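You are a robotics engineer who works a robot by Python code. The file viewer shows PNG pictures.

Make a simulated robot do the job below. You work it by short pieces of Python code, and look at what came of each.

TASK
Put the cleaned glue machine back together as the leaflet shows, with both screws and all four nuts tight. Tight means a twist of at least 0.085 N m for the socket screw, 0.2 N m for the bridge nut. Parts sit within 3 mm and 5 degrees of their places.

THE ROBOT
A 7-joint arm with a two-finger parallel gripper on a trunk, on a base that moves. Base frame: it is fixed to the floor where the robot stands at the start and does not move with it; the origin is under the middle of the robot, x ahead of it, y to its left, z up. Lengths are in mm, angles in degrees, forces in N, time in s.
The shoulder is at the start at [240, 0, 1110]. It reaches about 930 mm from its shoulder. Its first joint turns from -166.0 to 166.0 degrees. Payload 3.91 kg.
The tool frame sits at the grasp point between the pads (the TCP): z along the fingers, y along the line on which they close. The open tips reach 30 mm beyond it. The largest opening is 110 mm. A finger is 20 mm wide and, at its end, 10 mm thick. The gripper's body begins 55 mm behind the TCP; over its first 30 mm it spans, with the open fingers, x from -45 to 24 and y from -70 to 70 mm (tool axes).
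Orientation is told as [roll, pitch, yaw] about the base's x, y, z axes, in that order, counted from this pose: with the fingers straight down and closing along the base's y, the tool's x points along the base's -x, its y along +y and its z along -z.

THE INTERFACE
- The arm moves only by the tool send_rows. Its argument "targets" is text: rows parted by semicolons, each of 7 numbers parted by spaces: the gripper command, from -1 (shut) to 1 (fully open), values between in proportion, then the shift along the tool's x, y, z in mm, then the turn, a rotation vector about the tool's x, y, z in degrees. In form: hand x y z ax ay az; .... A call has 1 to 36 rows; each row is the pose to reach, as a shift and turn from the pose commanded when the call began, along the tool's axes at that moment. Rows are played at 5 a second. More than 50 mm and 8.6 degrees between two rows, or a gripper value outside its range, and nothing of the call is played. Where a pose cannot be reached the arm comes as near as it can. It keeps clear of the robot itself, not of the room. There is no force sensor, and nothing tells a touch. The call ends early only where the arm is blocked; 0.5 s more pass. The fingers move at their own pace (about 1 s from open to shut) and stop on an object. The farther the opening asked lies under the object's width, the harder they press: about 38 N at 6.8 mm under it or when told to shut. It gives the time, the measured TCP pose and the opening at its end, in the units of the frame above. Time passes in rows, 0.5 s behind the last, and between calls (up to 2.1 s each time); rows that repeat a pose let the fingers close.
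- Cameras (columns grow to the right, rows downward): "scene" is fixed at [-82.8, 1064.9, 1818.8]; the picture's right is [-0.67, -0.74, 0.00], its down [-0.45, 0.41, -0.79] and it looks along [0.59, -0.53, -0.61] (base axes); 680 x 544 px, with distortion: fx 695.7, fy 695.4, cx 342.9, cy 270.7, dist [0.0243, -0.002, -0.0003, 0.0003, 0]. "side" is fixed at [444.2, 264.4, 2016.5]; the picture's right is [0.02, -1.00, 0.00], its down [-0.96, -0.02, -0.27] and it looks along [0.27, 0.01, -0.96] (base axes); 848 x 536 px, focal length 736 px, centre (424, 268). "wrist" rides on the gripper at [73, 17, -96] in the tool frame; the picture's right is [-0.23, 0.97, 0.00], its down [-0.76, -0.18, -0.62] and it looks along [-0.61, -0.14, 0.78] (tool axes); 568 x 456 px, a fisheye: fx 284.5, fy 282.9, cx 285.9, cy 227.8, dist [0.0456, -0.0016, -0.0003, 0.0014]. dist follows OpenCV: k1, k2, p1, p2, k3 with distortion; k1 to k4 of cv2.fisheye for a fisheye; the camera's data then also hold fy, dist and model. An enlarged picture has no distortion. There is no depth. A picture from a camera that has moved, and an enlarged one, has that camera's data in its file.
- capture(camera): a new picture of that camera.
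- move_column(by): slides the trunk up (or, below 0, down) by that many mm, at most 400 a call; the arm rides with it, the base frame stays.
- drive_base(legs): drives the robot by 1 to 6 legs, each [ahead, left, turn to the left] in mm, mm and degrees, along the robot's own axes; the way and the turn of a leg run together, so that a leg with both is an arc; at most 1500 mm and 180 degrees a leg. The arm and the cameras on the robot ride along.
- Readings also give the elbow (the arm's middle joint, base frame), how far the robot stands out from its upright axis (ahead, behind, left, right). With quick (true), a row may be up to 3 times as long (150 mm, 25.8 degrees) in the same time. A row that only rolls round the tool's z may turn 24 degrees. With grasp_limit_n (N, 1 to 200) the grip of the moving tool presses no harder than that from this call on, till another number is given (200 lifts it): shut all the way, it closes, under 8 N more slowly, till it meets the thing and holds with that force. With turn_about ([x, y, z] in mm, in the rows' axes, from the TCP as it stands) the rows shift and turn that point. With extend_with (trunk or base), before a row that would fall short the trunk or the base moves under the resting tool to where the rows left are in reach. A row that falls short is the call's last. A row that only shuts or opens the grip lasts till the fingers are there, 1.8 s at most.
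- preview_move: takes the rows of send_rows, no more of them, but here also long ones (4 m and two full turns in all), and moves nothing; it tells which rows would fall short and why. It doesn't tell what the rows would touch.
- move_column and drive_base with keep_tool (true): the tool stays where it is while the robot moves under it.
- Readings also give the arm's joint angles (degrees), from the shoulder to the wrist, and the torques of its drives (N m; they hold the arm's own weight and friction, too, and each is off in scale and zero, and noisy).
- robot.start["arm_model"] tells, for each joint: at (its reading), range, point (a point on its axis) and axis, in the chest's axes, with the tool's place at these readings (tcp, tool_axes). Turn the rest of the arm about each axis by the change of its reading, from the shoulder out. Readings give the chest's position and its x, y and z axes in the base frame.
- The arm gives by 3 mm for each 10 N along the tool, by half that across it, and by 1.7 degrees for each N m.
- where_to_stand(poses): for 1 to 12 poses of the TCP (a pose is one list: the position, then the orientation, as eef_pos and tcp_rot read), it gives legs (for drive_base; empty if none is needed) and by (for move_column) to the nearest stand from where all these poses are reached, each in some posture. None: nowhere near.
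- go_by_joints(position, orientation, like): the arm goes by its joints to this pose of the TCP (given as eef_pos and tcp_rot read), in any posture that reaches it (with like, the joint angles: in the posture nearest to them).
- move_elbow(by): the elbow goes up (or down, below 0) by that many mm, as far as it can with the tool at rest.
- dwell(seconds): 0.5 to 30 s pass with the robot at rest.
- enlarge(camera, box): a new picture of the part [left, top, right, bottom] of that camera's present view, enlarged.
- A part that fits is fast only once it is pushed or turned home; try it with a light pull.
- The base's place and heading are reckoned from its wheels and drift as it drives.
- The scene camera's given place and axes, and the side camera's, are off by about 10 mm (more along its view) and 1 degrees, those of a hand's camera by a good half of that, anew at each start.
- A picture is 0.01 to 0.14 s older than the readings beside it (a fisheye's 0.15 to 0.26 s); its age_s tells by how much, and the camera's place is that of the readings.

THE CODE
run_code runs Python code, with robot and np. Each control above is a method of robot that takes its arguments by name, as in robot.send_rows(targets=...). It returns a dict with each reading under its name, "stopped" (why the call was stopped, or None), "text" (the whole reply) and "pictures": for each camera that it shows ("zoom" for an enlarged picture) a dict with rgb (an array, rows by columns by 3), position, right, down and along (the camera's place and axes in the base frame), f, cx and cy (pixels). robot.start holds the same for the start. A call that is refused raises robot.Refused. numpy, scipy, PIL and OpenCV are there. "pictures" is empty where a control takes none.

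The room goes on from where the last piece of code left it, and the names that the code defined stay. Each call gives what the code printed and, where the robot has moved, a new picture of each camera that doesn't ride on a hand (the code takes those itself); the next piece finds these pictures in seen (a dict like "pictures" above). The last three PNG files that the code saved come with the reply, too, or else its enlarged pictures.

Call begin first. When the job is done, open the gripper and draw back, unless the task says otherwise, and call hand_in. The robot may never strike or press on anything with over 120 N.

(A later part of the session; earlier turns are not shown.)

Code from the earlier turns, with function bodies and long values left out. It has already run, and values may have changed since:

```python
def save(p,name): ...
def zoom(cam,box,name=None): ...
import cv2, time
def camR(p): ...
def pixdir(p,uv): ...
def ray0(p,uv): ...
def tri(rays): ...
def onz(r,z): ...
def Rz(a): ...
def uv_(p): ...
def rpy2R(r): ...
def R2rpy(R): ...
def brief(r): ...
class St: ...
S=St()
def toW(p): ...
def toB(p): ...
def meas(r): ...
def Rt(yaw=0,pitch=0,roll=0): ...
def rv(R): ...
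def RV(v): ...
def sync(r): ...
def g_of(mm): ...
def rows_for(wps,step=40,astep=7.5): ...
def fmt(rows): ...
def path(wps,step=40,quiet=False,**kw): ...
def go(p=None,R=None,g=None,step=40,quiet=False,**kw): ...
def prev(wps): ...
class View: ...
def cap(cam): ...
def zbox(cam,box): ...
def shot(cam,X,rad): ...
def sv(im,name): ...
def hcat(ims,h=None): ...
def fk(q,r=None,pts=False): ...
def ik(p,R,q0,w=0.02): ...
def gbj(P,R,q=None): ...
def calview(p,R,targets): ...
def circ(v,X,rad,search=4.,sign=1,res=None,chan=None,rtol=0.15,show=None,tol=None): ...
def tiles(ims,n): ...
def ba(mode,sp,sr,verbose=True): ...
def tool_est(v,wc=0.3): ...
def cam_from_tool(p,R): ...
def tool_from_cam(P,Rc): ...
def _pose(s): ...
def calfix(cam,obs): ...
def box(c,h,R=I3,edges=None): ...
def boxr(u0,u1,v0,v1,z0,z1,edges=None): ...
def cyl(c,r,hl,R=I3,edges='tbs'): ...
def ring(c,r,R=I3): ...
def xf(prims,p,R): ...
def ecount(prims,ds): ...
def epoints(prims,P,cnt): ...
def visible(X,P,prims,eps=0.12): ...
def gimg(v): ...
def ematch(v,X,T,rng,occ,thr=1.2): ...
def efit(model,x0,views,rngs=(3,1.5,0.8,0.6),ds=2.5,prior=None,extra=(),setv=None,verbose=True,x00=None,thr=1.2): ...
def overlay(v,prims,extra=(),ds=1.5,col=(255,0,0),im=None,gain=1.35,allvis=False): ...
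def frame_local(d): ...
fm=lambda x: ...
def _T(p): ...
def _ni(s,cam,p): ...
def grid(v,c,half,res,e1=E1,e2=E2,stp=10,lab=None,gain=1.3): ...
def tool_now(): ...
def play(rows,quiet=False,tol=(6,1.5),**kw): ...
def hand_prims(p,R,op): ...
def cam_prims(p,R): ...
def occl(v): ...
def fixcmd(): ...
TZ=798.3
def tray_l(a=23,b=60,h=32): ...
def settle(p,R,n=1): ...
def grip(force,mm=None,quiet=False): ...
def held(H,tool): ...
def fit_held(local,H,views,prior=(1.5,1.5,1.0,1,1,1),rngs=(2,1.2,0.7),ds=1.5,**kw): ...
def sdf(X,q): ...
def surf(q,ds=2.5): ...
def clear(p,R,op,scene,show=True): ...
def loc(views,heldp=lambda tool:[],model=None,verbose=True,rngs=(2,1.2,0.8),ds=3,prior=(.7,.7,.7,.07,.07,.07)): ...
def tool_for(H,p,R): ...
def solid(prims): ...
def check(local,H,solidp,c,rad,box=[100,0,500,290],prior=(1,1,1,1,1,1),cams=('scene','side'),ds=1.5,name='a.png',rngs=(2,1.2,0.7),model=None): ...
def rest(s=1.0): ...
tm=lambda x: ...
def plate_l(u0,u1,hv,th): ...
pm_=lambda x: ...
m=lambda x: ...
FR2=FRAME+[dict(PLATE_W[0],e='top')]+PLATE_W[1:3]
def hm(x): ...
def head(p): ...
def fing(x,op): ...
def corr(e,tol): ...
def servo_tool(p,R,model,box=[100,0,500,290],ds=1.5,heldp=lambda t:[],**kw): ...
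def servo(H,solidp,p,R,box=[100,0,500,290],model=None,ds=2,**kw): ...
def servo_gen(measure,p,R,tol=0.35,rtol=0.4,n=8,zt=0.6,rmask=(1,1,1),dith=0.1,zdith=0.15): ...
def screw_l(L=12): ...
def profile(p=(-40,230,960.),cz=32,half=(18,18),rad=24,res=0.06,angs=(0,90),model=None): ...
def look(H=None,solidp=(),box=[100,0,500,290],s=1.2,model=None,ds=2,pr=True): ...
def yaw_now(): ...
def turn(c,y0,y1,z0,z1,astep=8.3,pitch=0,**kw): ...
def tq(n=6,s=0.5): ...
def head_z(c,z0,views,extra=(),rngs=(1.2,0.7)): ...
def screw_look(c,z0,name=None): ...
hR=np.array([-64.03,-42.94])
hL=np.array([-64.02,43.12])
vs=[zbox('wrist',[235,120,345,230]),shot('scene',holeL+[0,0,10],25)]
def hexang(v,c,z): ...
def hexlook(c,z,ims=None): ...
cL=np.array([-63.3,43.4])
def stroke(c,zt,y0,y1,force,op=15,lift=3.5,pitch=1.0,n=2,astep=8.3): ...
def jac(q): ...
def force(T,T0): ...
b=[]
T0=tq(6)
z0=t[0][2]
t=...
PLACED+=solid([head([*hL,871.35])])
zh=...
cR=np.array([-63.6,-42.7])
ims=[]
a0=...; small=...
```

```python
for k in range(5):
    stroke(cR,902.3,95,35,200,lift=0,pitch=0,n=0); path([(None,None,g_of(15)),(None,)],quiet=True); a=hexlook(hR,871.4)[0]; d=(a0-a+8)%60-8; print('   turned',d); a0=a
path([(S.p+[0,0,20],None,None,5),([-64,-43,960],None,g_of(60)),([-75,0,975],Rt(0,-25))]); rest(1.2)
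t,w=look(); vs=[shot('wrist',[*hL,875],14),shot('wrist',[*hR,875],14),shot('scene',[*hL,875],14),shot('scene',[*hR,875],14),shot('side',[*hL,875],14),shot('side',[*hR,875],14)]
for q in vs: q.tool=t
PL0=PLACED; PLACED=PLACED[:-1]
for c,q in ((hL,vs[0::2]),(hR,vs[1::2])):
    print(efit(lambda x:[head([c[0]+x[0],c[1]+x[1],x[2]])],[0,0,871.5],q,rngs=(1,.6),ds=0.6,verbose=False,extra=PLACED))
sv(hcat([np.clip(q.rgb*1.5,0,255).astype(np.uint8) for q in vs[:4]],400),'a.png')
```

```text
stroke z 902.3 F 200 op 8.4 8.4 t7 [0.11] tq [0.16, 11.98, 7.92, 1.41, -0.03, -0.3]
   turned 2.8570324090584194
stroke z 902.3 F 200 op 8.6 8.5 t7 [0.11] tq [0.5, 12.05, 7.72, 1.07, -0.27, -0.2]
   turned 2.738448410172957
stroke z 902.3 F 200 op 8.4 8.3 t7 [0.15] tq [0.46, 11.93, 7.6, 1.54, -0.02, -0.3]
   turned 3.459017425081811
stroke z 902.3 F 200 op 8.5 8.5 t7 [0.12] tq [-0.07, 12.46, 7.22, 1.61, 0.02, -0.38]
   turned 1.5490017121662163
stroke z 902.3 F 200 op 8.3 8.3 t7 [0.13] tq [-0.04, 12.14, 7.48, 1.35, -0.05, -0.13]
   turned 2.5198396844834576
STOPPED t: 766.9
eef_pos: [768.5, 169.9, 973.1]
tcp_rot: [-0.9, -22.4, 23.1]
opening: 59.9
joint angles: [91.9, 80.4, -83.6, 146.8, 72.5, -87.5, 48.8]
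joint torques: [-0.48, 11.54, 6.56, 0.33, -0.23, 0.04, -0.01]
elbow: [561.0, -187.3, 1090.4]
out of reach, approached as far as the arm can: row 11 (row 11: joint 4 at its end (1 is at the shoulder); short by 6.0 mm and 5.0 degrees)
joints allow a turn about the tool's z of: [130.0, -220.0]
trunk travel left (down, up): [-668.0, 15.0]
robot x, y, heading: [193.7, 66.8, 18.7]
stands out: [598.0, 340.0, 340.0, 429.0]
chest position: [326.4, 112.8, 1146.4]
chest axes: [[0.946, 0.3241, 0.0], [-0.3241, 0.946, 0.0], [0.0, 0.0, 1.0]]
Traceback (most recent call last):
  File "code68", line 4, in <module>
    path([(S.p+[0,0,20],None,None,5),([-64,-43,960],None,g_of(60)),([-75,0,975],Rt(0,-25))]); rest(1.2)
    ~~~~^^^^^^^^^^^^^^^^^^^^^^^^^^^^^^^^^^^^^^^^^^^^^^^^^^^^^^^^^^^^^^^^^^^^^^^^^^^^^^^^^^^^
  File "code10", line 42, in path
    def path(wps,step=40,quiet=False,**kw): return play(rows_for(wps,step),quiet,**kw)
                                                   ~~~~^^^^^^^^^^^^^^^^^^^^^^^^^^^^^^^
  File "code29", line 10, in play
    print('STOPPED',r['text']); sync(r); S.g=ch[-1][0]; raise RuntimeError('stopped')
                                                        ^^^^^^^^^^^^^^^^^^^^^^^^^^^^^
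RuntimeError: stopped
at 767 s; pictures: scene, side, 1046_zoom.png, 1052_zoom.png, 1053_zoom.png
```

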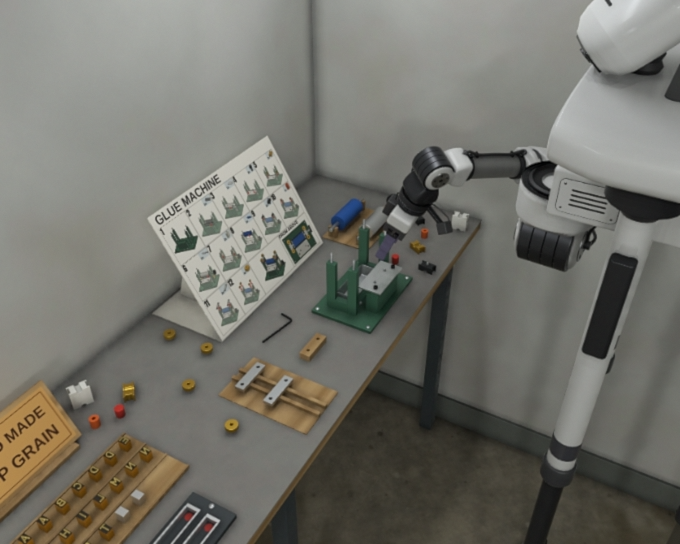

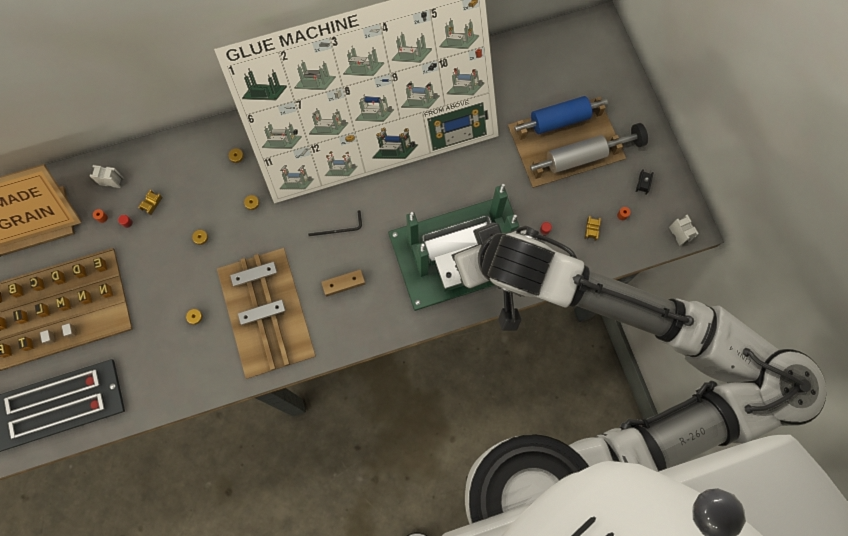

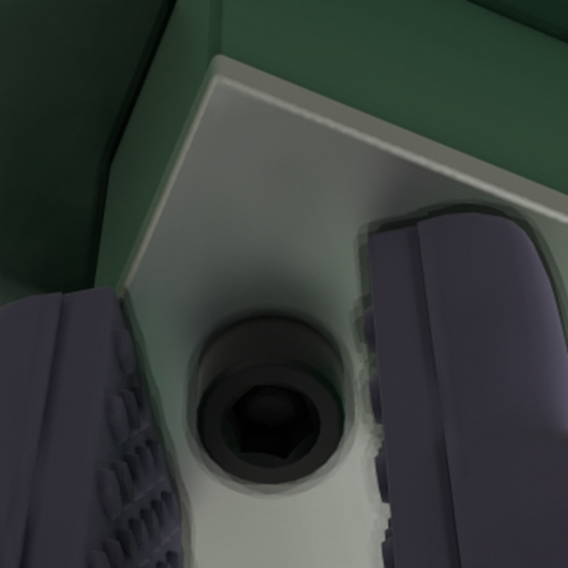

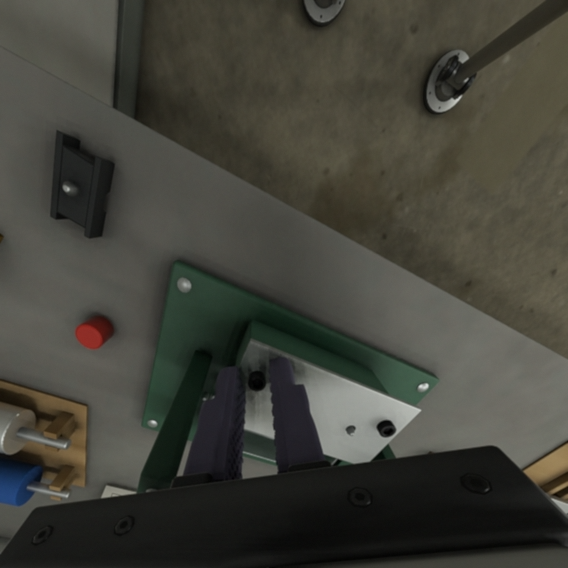

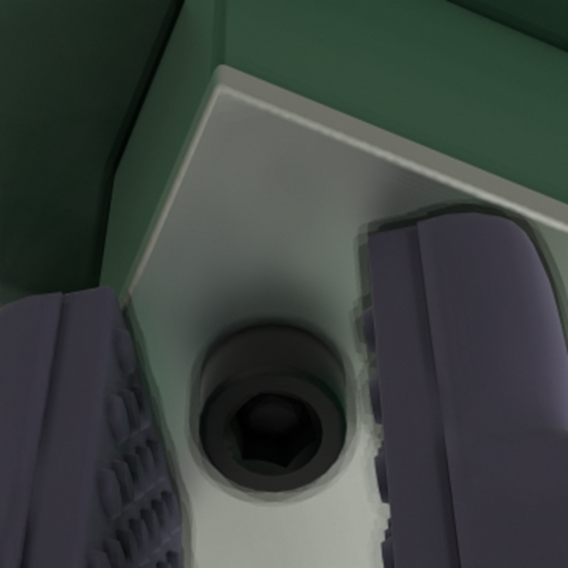

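```python
S.log=[]
t,w=look(); vs=[shot('wrist',[*hL,875],14),shot('wrist',[*hR,875],14),shot('scene',[*hL,875],14),shot('scene',[*hR,875],14)]
for q in vs: q.tool=t
PLACED=PLACED[:-1]
for c,q in ((hL,vs[0::2]),(hR,vs[1::2])):
    print(efit(lambda x:[head([c[0]+x[0],c[1]+x[1],x[2]])],[0,0,871.5],q,rngs=(1,.6),ds=0.6,verbose=False,extra=PLACED))
PLACED+=solid([head([*hL,871.35]),head([*hR,871.35])])
sv(hcat([np.clip(q.rgb*1.5,0,255).astype(np.uint8) for q in vs[:4]],400),'a.png')
```

```text
tool [-73.17  -6.04 973.91] dev [-0.21  0.46  0.81] drot [-0.01  0.24  0.2 ] op 59.9
[ -0.26   0.15 871.82]
[ -0.26   0.24 871.72]
at 768 s; pictures: scene, side, a.png
```

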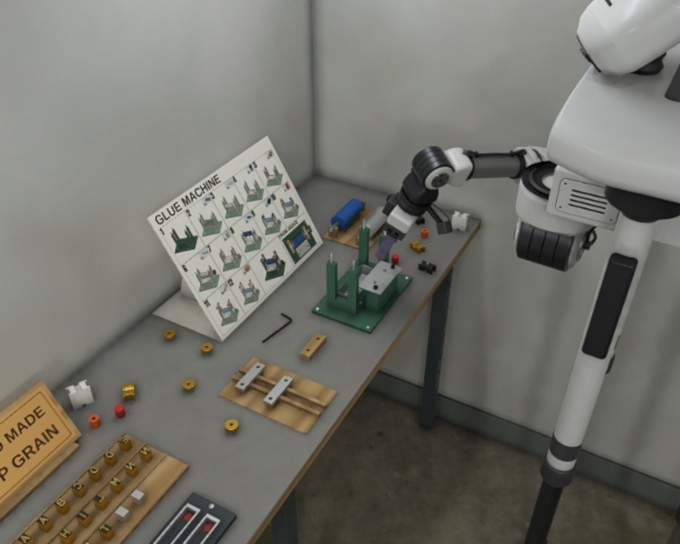

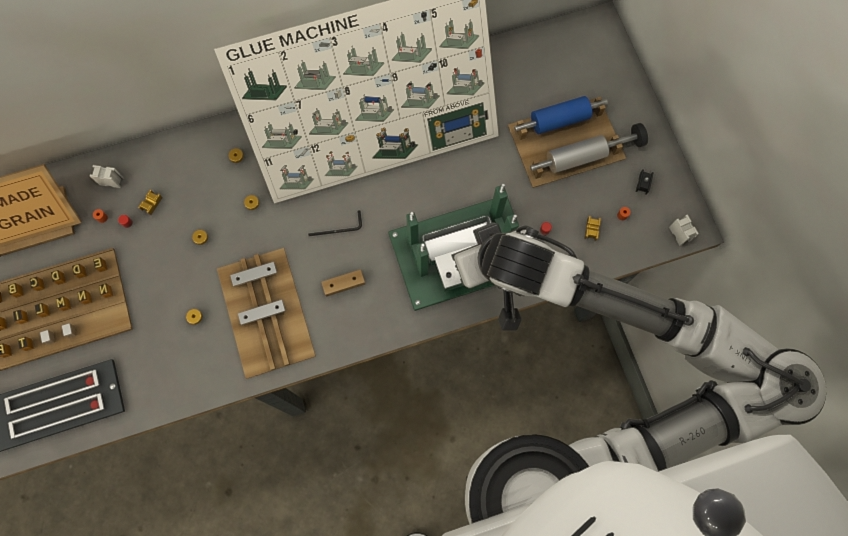

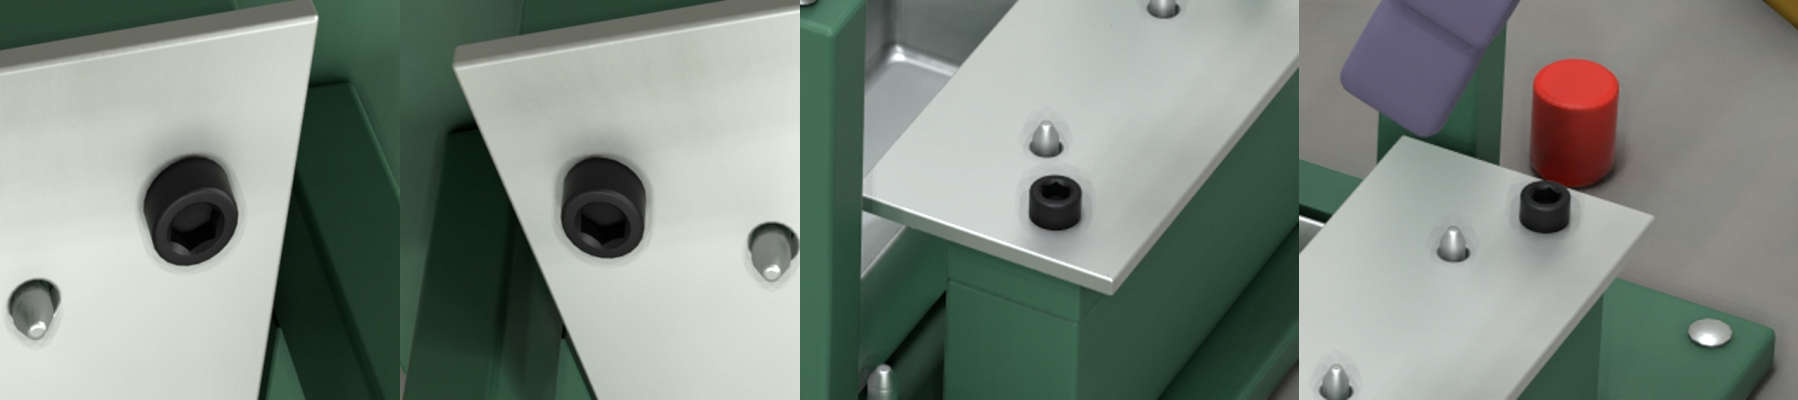

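```python
path([(S.p+[20,0,50],),([-30,0,1050],Rt(0))]); go([-30,100,1100],Rt(0)); rest(1)
GR=[shot('side',[-30,-260,805],150),shot('scene',[-30,-260,805],150)]
sv(hcat([grid(q,[-20,-265,814],(140,110),0.35,stp=10) for q in GR]),'a.png')
GL=[shot('side',[200,450,805],190),shot('scene',[200,450,805],190)]
sv(hcat([grid(q,[190,460,814],(170,190),0.5,stp=20) for q in GL]),'b.png')
```

```text
t770 cmd [ -30.    0. 1050.] dev [-0.59  0.95  0.7 ] drot [-0.    0.5   0.19] open 59.9 q [  74   95  -76  124  102 -100   51] elb [-278. -250. 1192.]
t771 cmd [ -30.  100. 1100.] dev [-0.47  2.4   0.5 ] drot [0.2  0.3  0.09] open 59.9 q [ 61 104 -73 122 111 -96  64] elb [-210. -207. 1251.]
at 772 s; pictures: scene, side, a.png, b.png
```

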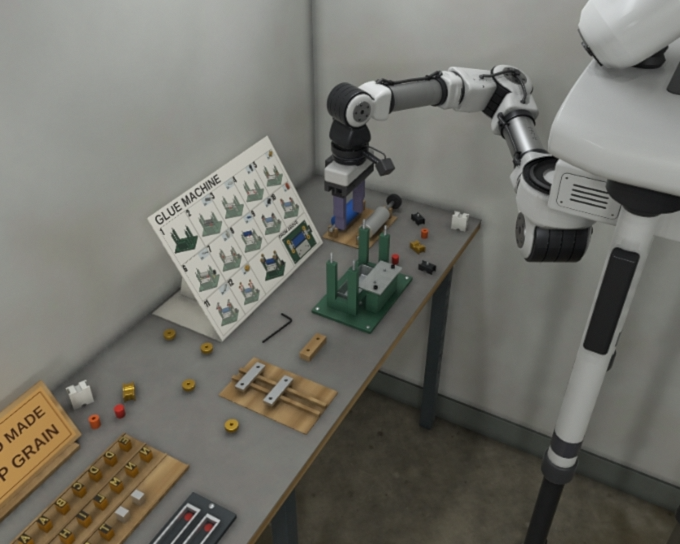

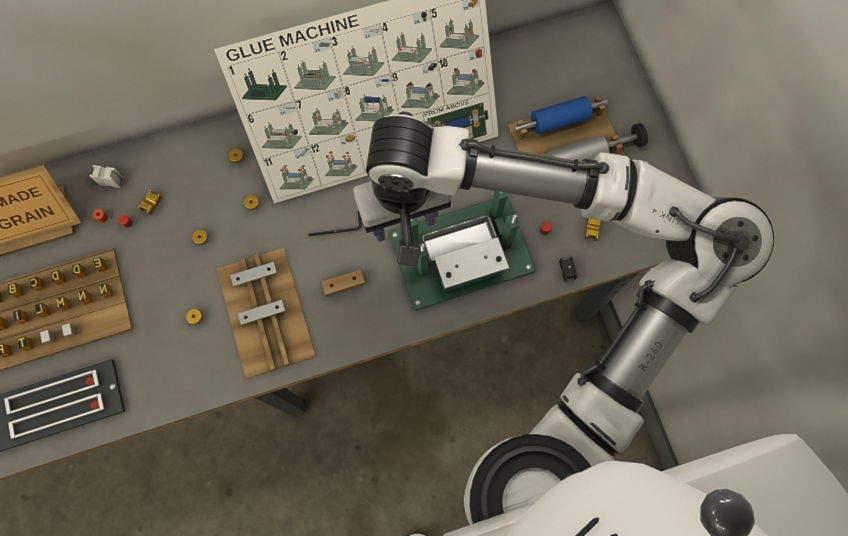

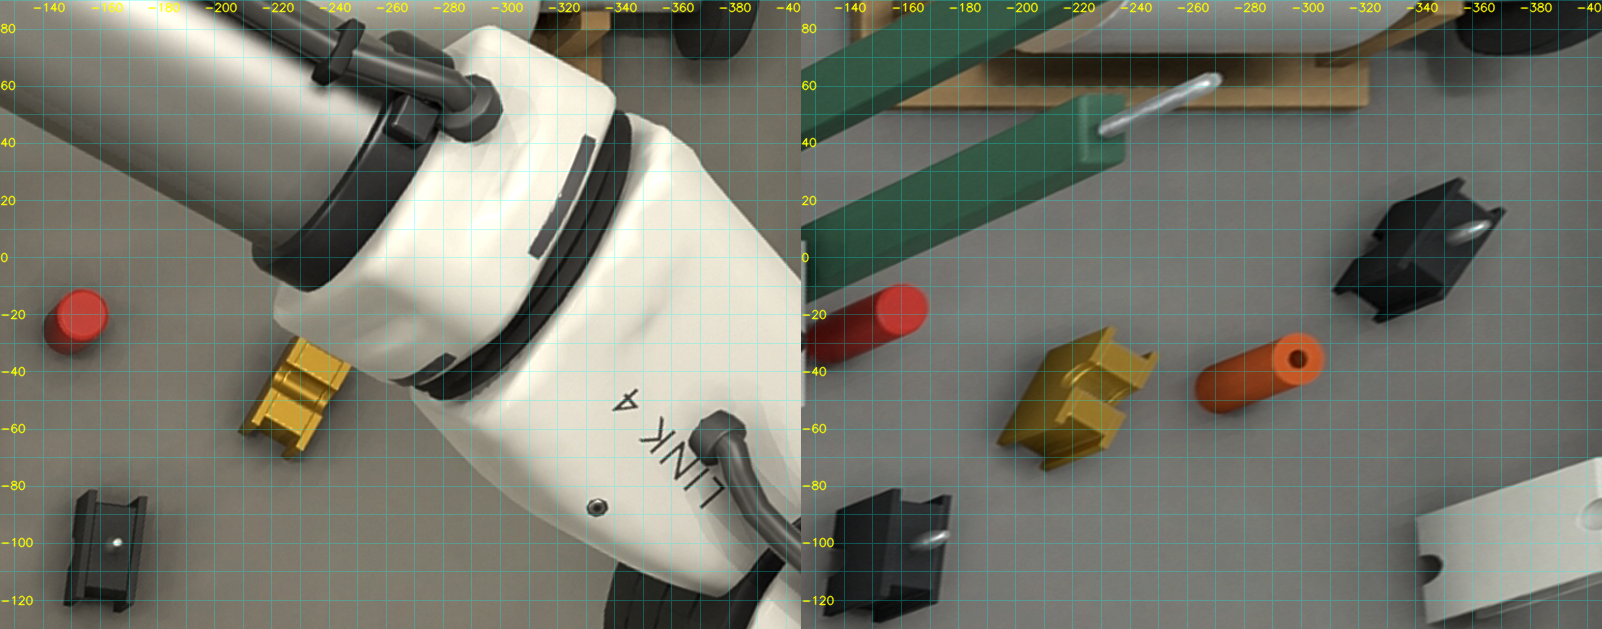

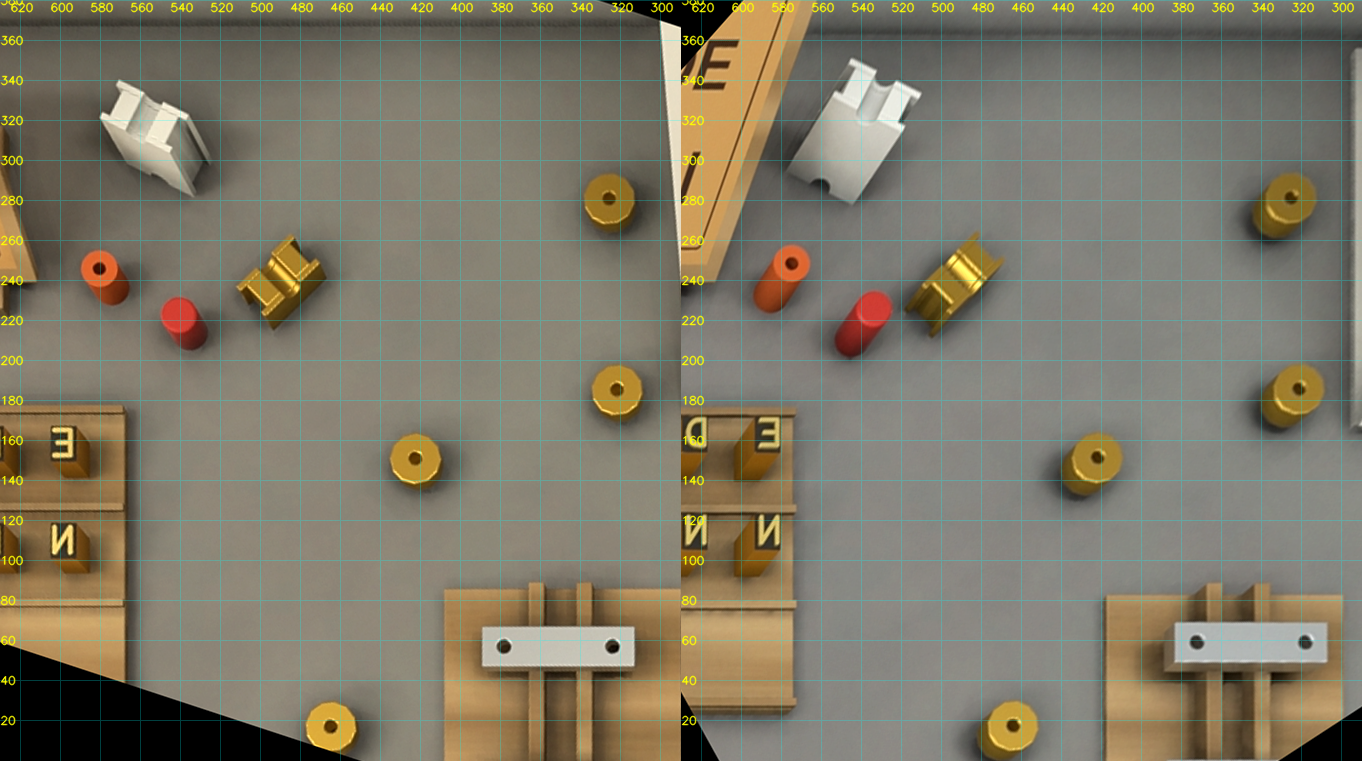

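```python
RVW=[]
for p,R in (([-10,-200,1020],Rt(0)),([-40,-230,930],Rt(-25)),([-50,-240,930],Rt(35))):
    go(p,R); rest(1.2); w=cap('wrist'); t=loc([w],model=FR2,ds=3); print(t[0]-S.p); S.log[-1]=(S.p.copy(),S.R.copy(),t[0],t[1],None)
    e=[w,shot('wrist',[-48,-230,806],32),shot('wrist',[-103,-164,806],32),shot('wrist',[-98,-372,818],42),shot('wrist',[2,-345,806],32),shot('wrist',[-38,-290,808],22)]
    for q in e: q.tool=t
    RVW.append(e)
fixcmd()
sv(hcat([e[1] for e in RVW]),'a.png'); sv(hcat([e[3] for e in RVW]),'b.png')
```

```text
t774 cmd [ -10. -200. 1020.] dev [-0.26 -0.62 -0.5 ] drot [0.3  0.3  0.29] open 59.9 q [ 88  92 -81 105  95 -98  17] elb [-361. -277. 1172.]
fit [-0.36 -0.46 -0.95 -0.08 -0.01  0.02] sd [0.16 0.15 0.21 0.04 0.04 0.03] n [903] med 0.355
[-0.07 -0.68 -1.18]
t776 cmd [ -40. -230.  930.] dev [-0.53 -0.24 -0.  ] drot [0.31 0.19 0.29] open 59.9 q [ 94  89 -89 107  89 -91  38] elb [-398. -277. 1129.]
fit [-0.81 -1.13  0.35 -0.02 -0.02  0.03] sd [0.2  0.19 0.35 0.06 0.06 0.05] n [386] med 0.193
[-0.74 -0.9   0.67]
t780 cmd [ -50. -240.  930.] dev [ 0.63  0.44 -0.  ] drot [0.13 0.34 0.39] open 59.9 q [ 95  87 -88 107  88 -93 -24] elb [-408. -277. 1123.]
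fit [ 0.37  0.48 -0.66 -0.04 -0.07 -0.04] sd [0.24 0.29 0.36 0.06 0.06 0.05] n [438] med 0.662
[ 1.02  0.75 -0.58]
cmd offset [-0.17  0.5   0.02  0.15  0.29  0.26] [0.64 1.2  0.76 0.12 0.11 0.11]
at 781 s; pictures: scene, side, a.png, b.png
```

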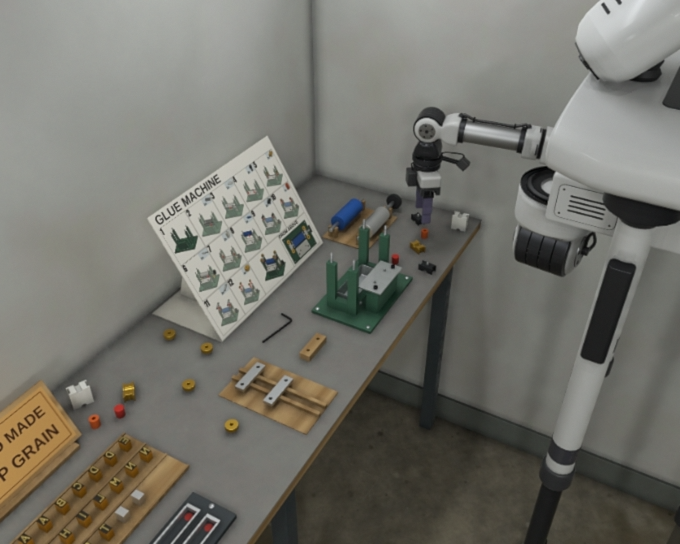

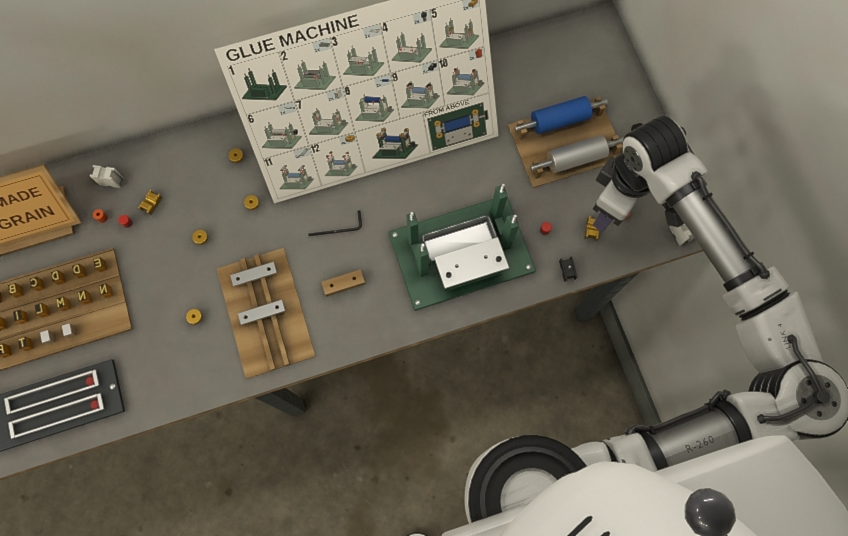

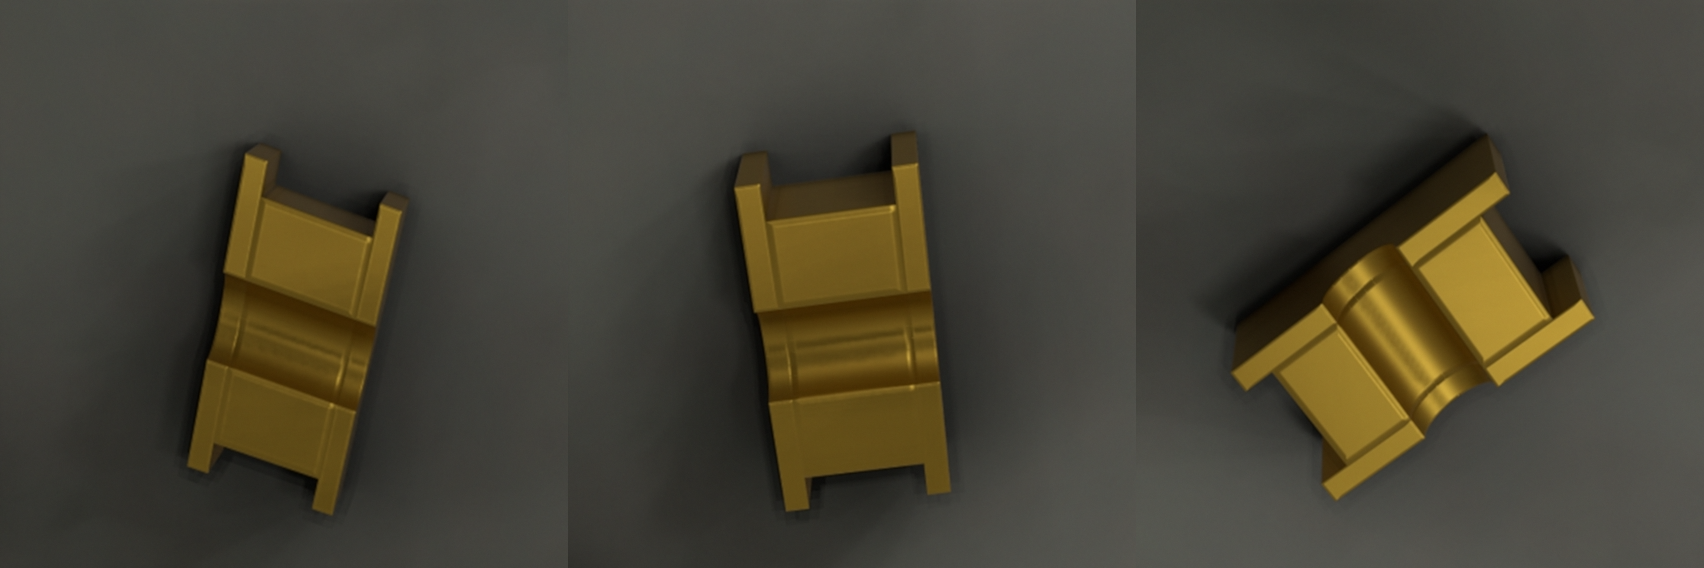

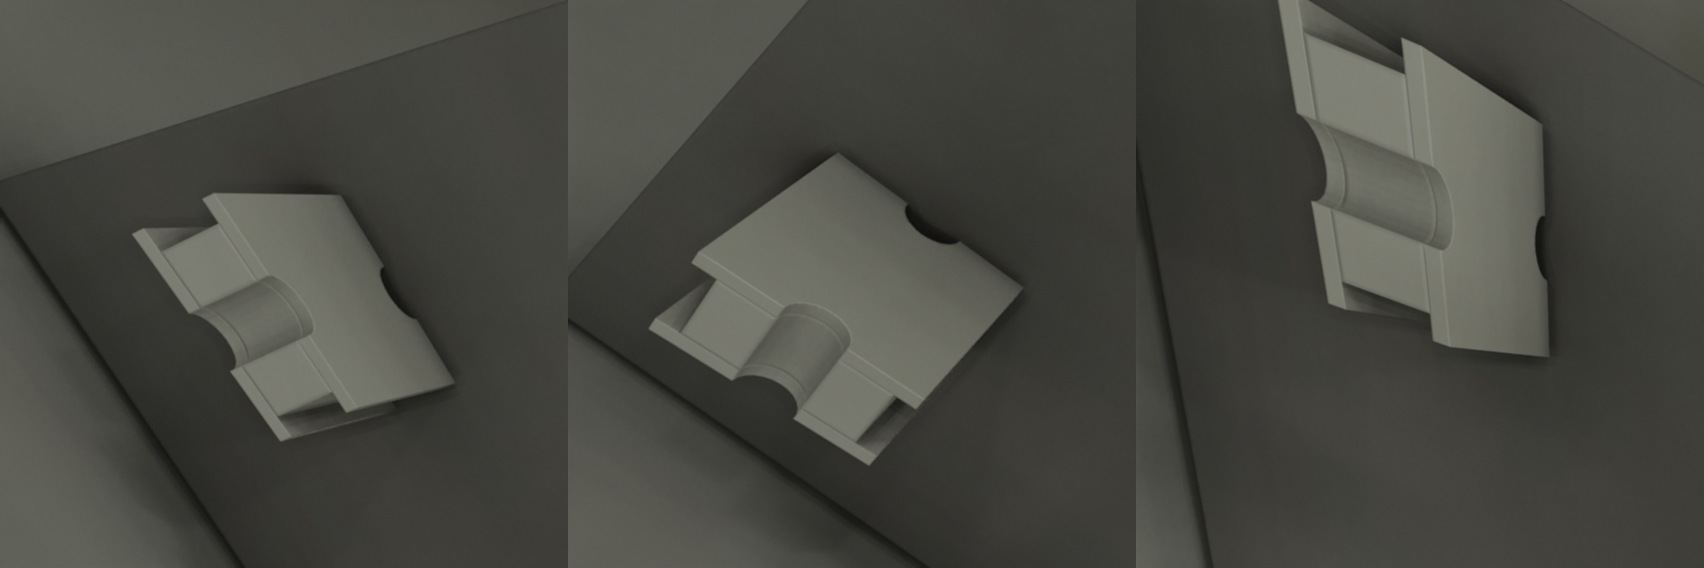

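```python
def brg_l(h,L=19,W=10,t=2.7,w=15,g=5.2):
    P=[boxr(-L,L,s*W,s*(W-t),0,h) for s in (-1,1)]
    return P+[boxr(s*g,s*w,-(W-t),W-t,0,h) for s in (-1,1)]
def coarse(local,x0,views,z=TZ,dr=6,da=12,blur=0.7,dstep=1.0,astep=3):
    """grid search on (u,v,yaw)"""
    o=np.arange(-dr,dr+.01,dstep); D=np.array([[a,b,0] for a in o for b in o]); best=(-1,)
    G=[]
    for v in views:
        P=v.pose()[0]; px=np.linalg.norm(v.proj(np.array([x0[0],x0[1],z])+v.pose()[1][:,0])-v.proj([x0[0],x0[1],z]))
        g=cv2.GaussianBlur(np.sqrt(v.rgb.astype(np.float32)+4),(0,0),max(1,blur*px*.6)); gx=cv2.Sobel(g,-1,1,0); gy=cv2.Sobel(g,-1,0,1); G.append((gx,gy,np.percentile(np.hypot(gx,gy),98)))
    for a in np.arange(-da,da+.01,astep):
        pr=xf(local,np.array([x0[0],x0[1],z]),Rz(x0[2]+a)); sc=np.zeros(len(D))
        for v,(gx,gy,nm) in zip(views,G):
            P=v.pose()[0]; X,T=epoints(pr,P,ecount(pr,2.5)); ok=visible(X,P,pr+occl(v)); X=X[ok];T=T[ok]
            if len(X)==0: continue
            tt=v.proj(X+T*.3)-v.proj(X); tt/=np.linalg.norm(tt,axis=1)[:,None]+1e-9
            m=v.proj(X[None]+D[:,None]).astype(np.float32); a1=cv2.remap(gx,m[...,0],m[...,1],cv2.INTER_LINEAR); a2=cv2.remap(gy,m[...,0],m[...,1],cv2.INTER_LINEAR)
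            sc+=np.sqrt(np.linalg.norm(-a1*tt[None,:,1,None]+a2*tt[None,:,0,None],axis=2)/nm).mean(1)
        i=sc.argmax()
        if sc[i]>best[0]: best=(sc[i],np.array([x0[0]+D[i,0],x0[1]+D[i,1],x0[2]+a]))
    return best[1]
bm=lambda x:xf(brg_l(*x[4:10]),np.array([x[0],x[1],x[3]]),Rz(x[2]))
vs=[e[1] for e in RVW]; x0=coarse(brg_l(15),[-48,-230,-25],vs); print(x0)
xb=efit(bm,[*x0,TZ,15,19,10,2.7,15,5.2],vs+[GR[1]],rngs=(1.5,1,.6,.4),ds=1,prior=[5,5,5,.3,3,3,3,3,3,3])
sv(hcat([overlay(q,bm(xb),ds=1,gain=1.6) for q in vs],500),'a.png')
vs=[e[3] for e in RVW]
sv(hcat([grid(q,[-98,-372,838],(45,45),0.18,gain=1.8) for q in (vs[0],vs[1],GR[1])],500),'b.png')
```

```text
[ -45. -231.  -28.]
fit [ -45.56 -230.9   -29.68  798.64   15.9    19.07    9.54    2.41   15.05    5.22] sd [0.05 0.04 0.15 0.13 0.14 0.08 0.05 0.07 0.07 0.07] n [263, 253, 350, 410] med 0.126
at 781 s; pictures: a.png, b.png
```

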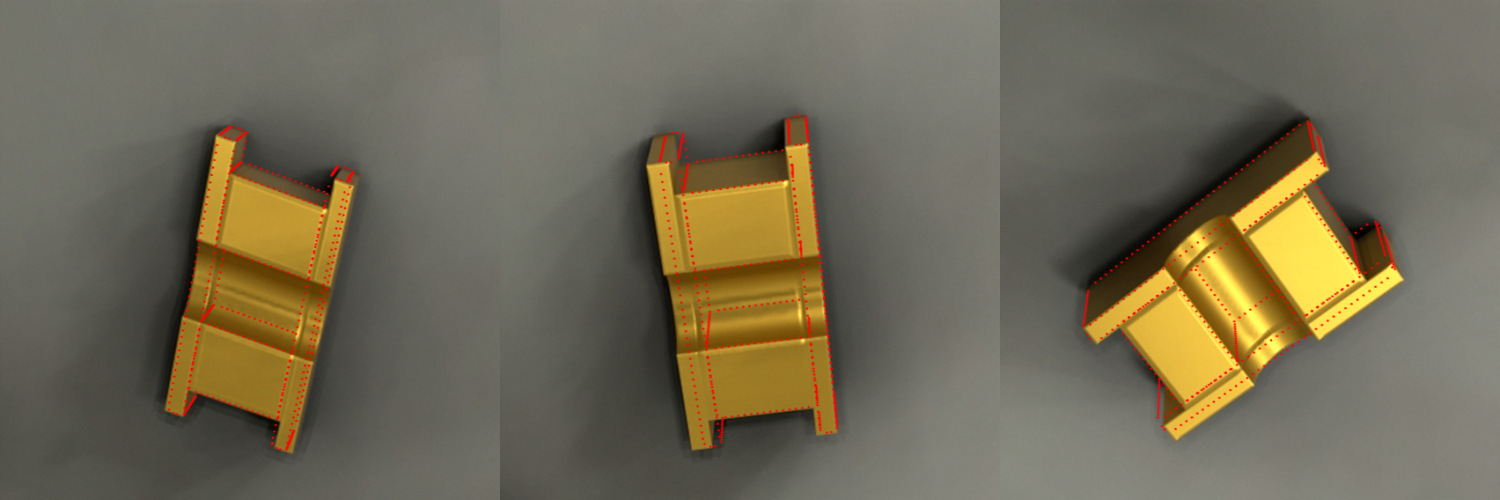

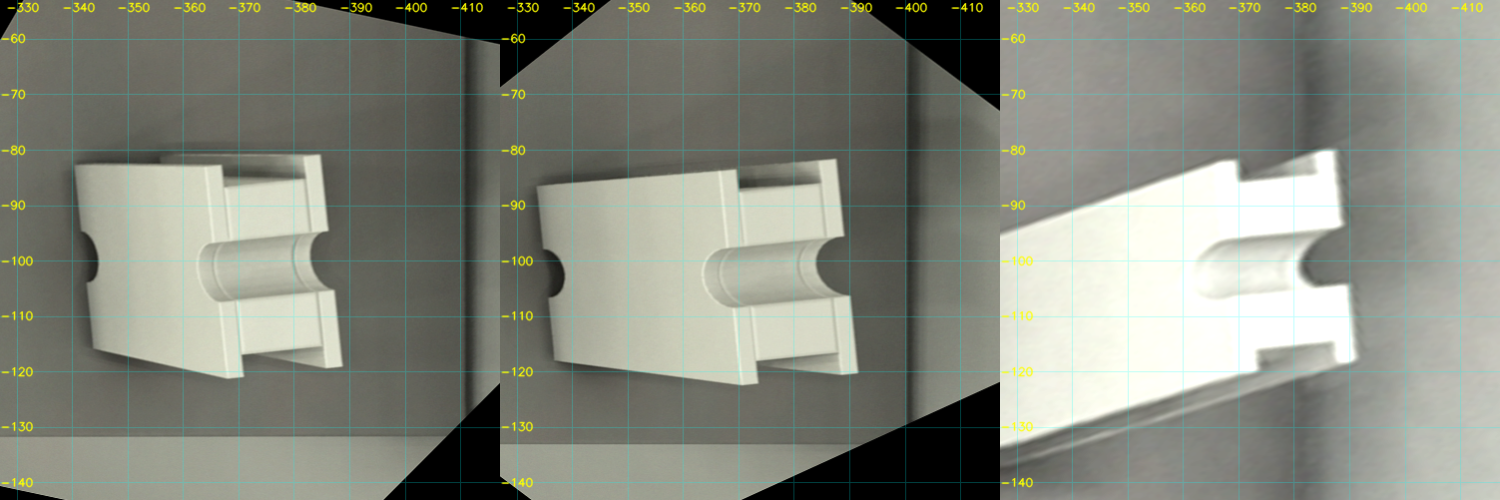

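```python
def fit_dims(mk,x0,views,nb,prior,rngs=(1.5,1,.6,.4),ds=1):
    T0=[v.tool for v in views]
    def setv(x):
        for i,v in enumerate(views): v.tool=(T0[i][0]+x[nb+3*i:nb+3*i+3],T0[i][1])
    x=efit(mk,list(x0)+[0]*(3*len(views)),views,rngs=rngs,ds=ds,prior=list(prior)+[1,1,.6]*len(views),setv=setv); setv(x); return x[:nb]
vs=[e[1] for e in RVW]
xb=fit_dims(bm,[-45.5,-230.9,-29.7,TZ,16,19,10.2,2.9,15,5.2],vs,10,[5,5,5,.3,3,3,3,3,3,3])
vw=[e[3] for e in RVW]; x0=coarse(brg_l(41.5,19,10.2,2.9),[-101,-376,6],vw[:2],dr=4,da=6,astep=2); print(x0)
xw=fit_dims(bm,[*x0,TZ,41.5,19,10.2,2.9,15,5.2],vw,10,[5,5,5,.3,3,3,3,3,3,3],rngs=(2,1.5,1,.6,.4))
sv(hcat([overlay(q,bm(xb),ds=1,gain=1.6) for q in vs],450),'a.png'); sv(hcat([overlay(q,bm(xw),ds=1,gain=1.6) for q in vw],450),'b.png')
```

```text
fit [ -45.51 -230.83  -29.79  798.33   16.03   19.13   10.32    2.72   15.1     5.27   -0.26   -0.14    0.14    0.41    0.82   -0.27   -0.15   -0.68   -0.01] sd [0.59 0.58 0.12 0.3  0.32 0.08 0.05 0.06 0.07 0.06 0.58 0.58 0.55 0.58 0.58 0.51 0.58 0.59 0.5 ] n [308, 374, 421] med 0.05
[-102. -378.    6.]
fit [-101.46 -374.31    6.    798.28   45.61   19.27    8.77    0.02   14.9     5.53   -0.59   -0.75   -0.3     0.61    0.99    0.65   -0.04   -0.39   -0.26] sd [0.57 0.64 0.11 0.3  0.14 0.04 0.06 0.07 0.09 0.08 0.58 0.61 0.48 0.57 0.61 0.4  0.58 0.6  0.41] n [608, 591, 595] med 0.056
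at 781 s; pictures: a.png, b.png
```

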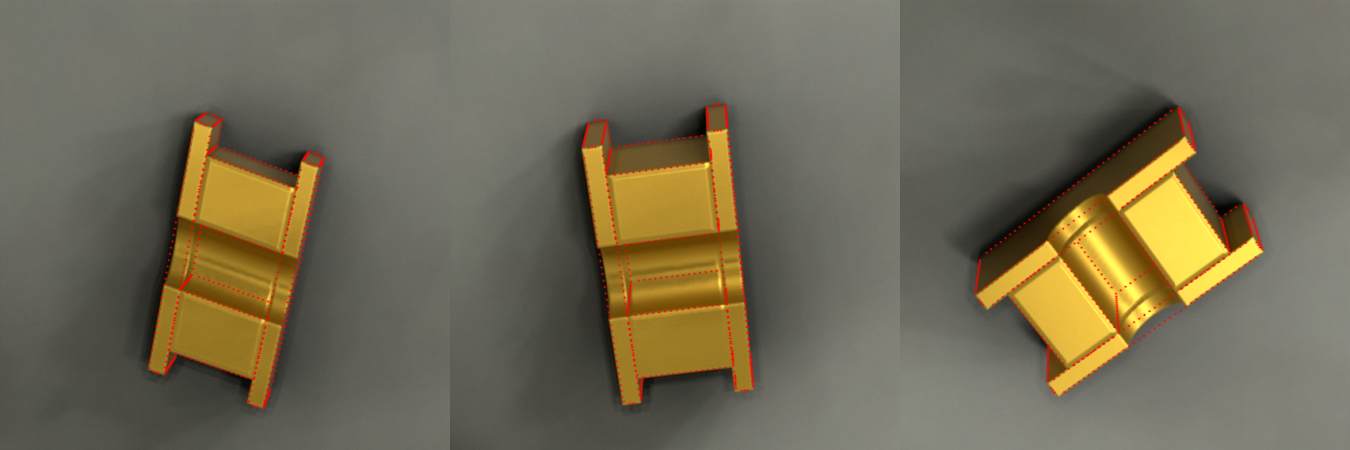

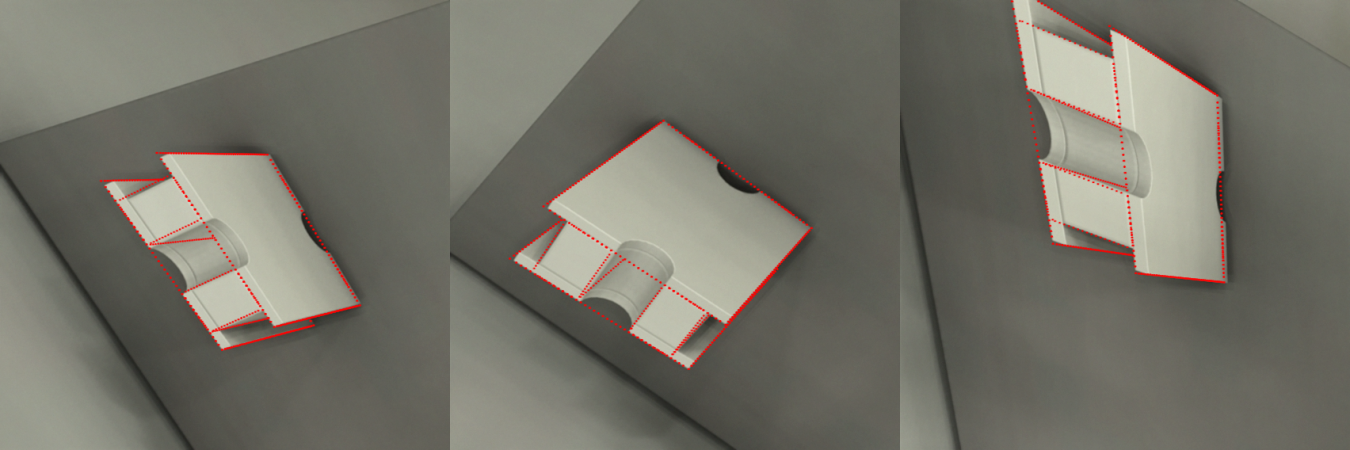

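```python
def BRG(h): return brg_l(h,19.1,10.3,2.75,15.1,5.25)
hmk=lambda x:xf(BRG(x[3]),np.array([x[0],x[1],TZ]),Rz(x[2]))
for e in RVW:
    for q in e[2:]: q.tool=e[1].tool
xw=fit_dims(hmk,[-101.3,-375,6,43.5],vw,4,[5,5,5,3])
vb=[e[2] for e in RVW]; x0=coarse(BRG(16),[-102,-164,-3],vb,dr=4,da=6,astep=2); xk1=fit_dims(hmk,[*x0,16],vb,4,[5,5,5,3])
vb2=[e[4] for e in RVW]; x0=coarse(BRG(16),[3,-347,-30],vb2,dr=6,da=12,astep=2); xk2=fit_dims(hmk,[*x0,16],vb2,4,[5,5,5,3])
sv(hcat([overlay(vw[1],hmk(xw),ds=1,gain=1.6),overlay(vb[1],hmk(xk1),ds=1,gain=2.5),overlay(vb2[1],hmk(xk2),ds=1,gain=2.5)],400),'a.png')
go([40,-230,1000],Rt(0)); rest(1.2); RO=[shot('wrist',[130,-260,830],125)]
go([110,-250,1000],Rt(0,10)); rest(1.2); RO.append(shot('wrist',[130,-260,830],125))
go([-30,-100,1060],Rt(0)); go([-100,250,1060],Rt(0)); rest(1); RO+=[shot('side',[130,-260,830],125),shot('scene',[130,-260,830],125)]
sv(hcat([grid(q,[130,-270,835],(135,100),0.35,stp=10) for q in (RO[1],RO[2])]),'b.png')
```

```text
fit [-101.37 -375.02    5.81   42.25   -0.29   -0.15    0.09    0.13    0.1    -0.31    0.17    0.05   -0.28] sd [0.57 0.59 0.13 0.14 0.57 0.61 0.42 0.57 0.61 0.35 0.57 0.6  0.36] n [555, 522, 464] med 0.073
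fit [-101.13 -163.08   -7.27   16.3    -0.1     0.06   -0.04    0.11   -0.1    -0.04   -0.      0.04   -0.07] sd [0.58 0.58 0.13 0.23 0.58 0.58 0.54 0.58 0.58 0.5  0.58 0.59 0.45] n [280, 256, 348] med 0.037
fit [   7.13 -352.07  -35.47   15.99   -0.04   -0.29   -0.1     0.04    0.1    -0.02   -0.01    0.19   -0.15] sd [0.62 0.64 0.12 0.2  0.62 0.64 0.52 0.7  0.75 0.57 0.63 0.64 0.47] n [412, 20, 444] med 0.08
t782 cmd [  40. -230. 1000.] dev [ 3.48  1.23 -1.2 ] drot [-0.2   0.2  -0.11] open 59.9 q [ 80  95 -85  91  95 -95  12] elb [-314. -265. 1170.]
t785 cmd [ 110. -250. 1000.] dev [ 0.42 -1.54 -0.8 ] drot [ 0.1  -0.3  -0.03] open 59.9 q [  63   95  -89   64   94 -103    1] elb [-213. -224. 1175.]
t787 cmd [ -30. -100. 1060.] dev [2.02 0.35 0.1 ] drot [-0.4  -0.2  -0.11] open 59.9 q [ 85 101 -78 117 105 -96  33] elb [-344. -266. 1220.]
t790 cmd [-100.  250. 1060.] dev [-0.97  1.08  0.1 ] drot [-0.4  -0.1  -0.11] open 59.9 q [ 40 108 -77 130 112 -89  92] elb [-122. -105. 1263.]
at 791 s; pictures: scene, side, a.png, b.png
```

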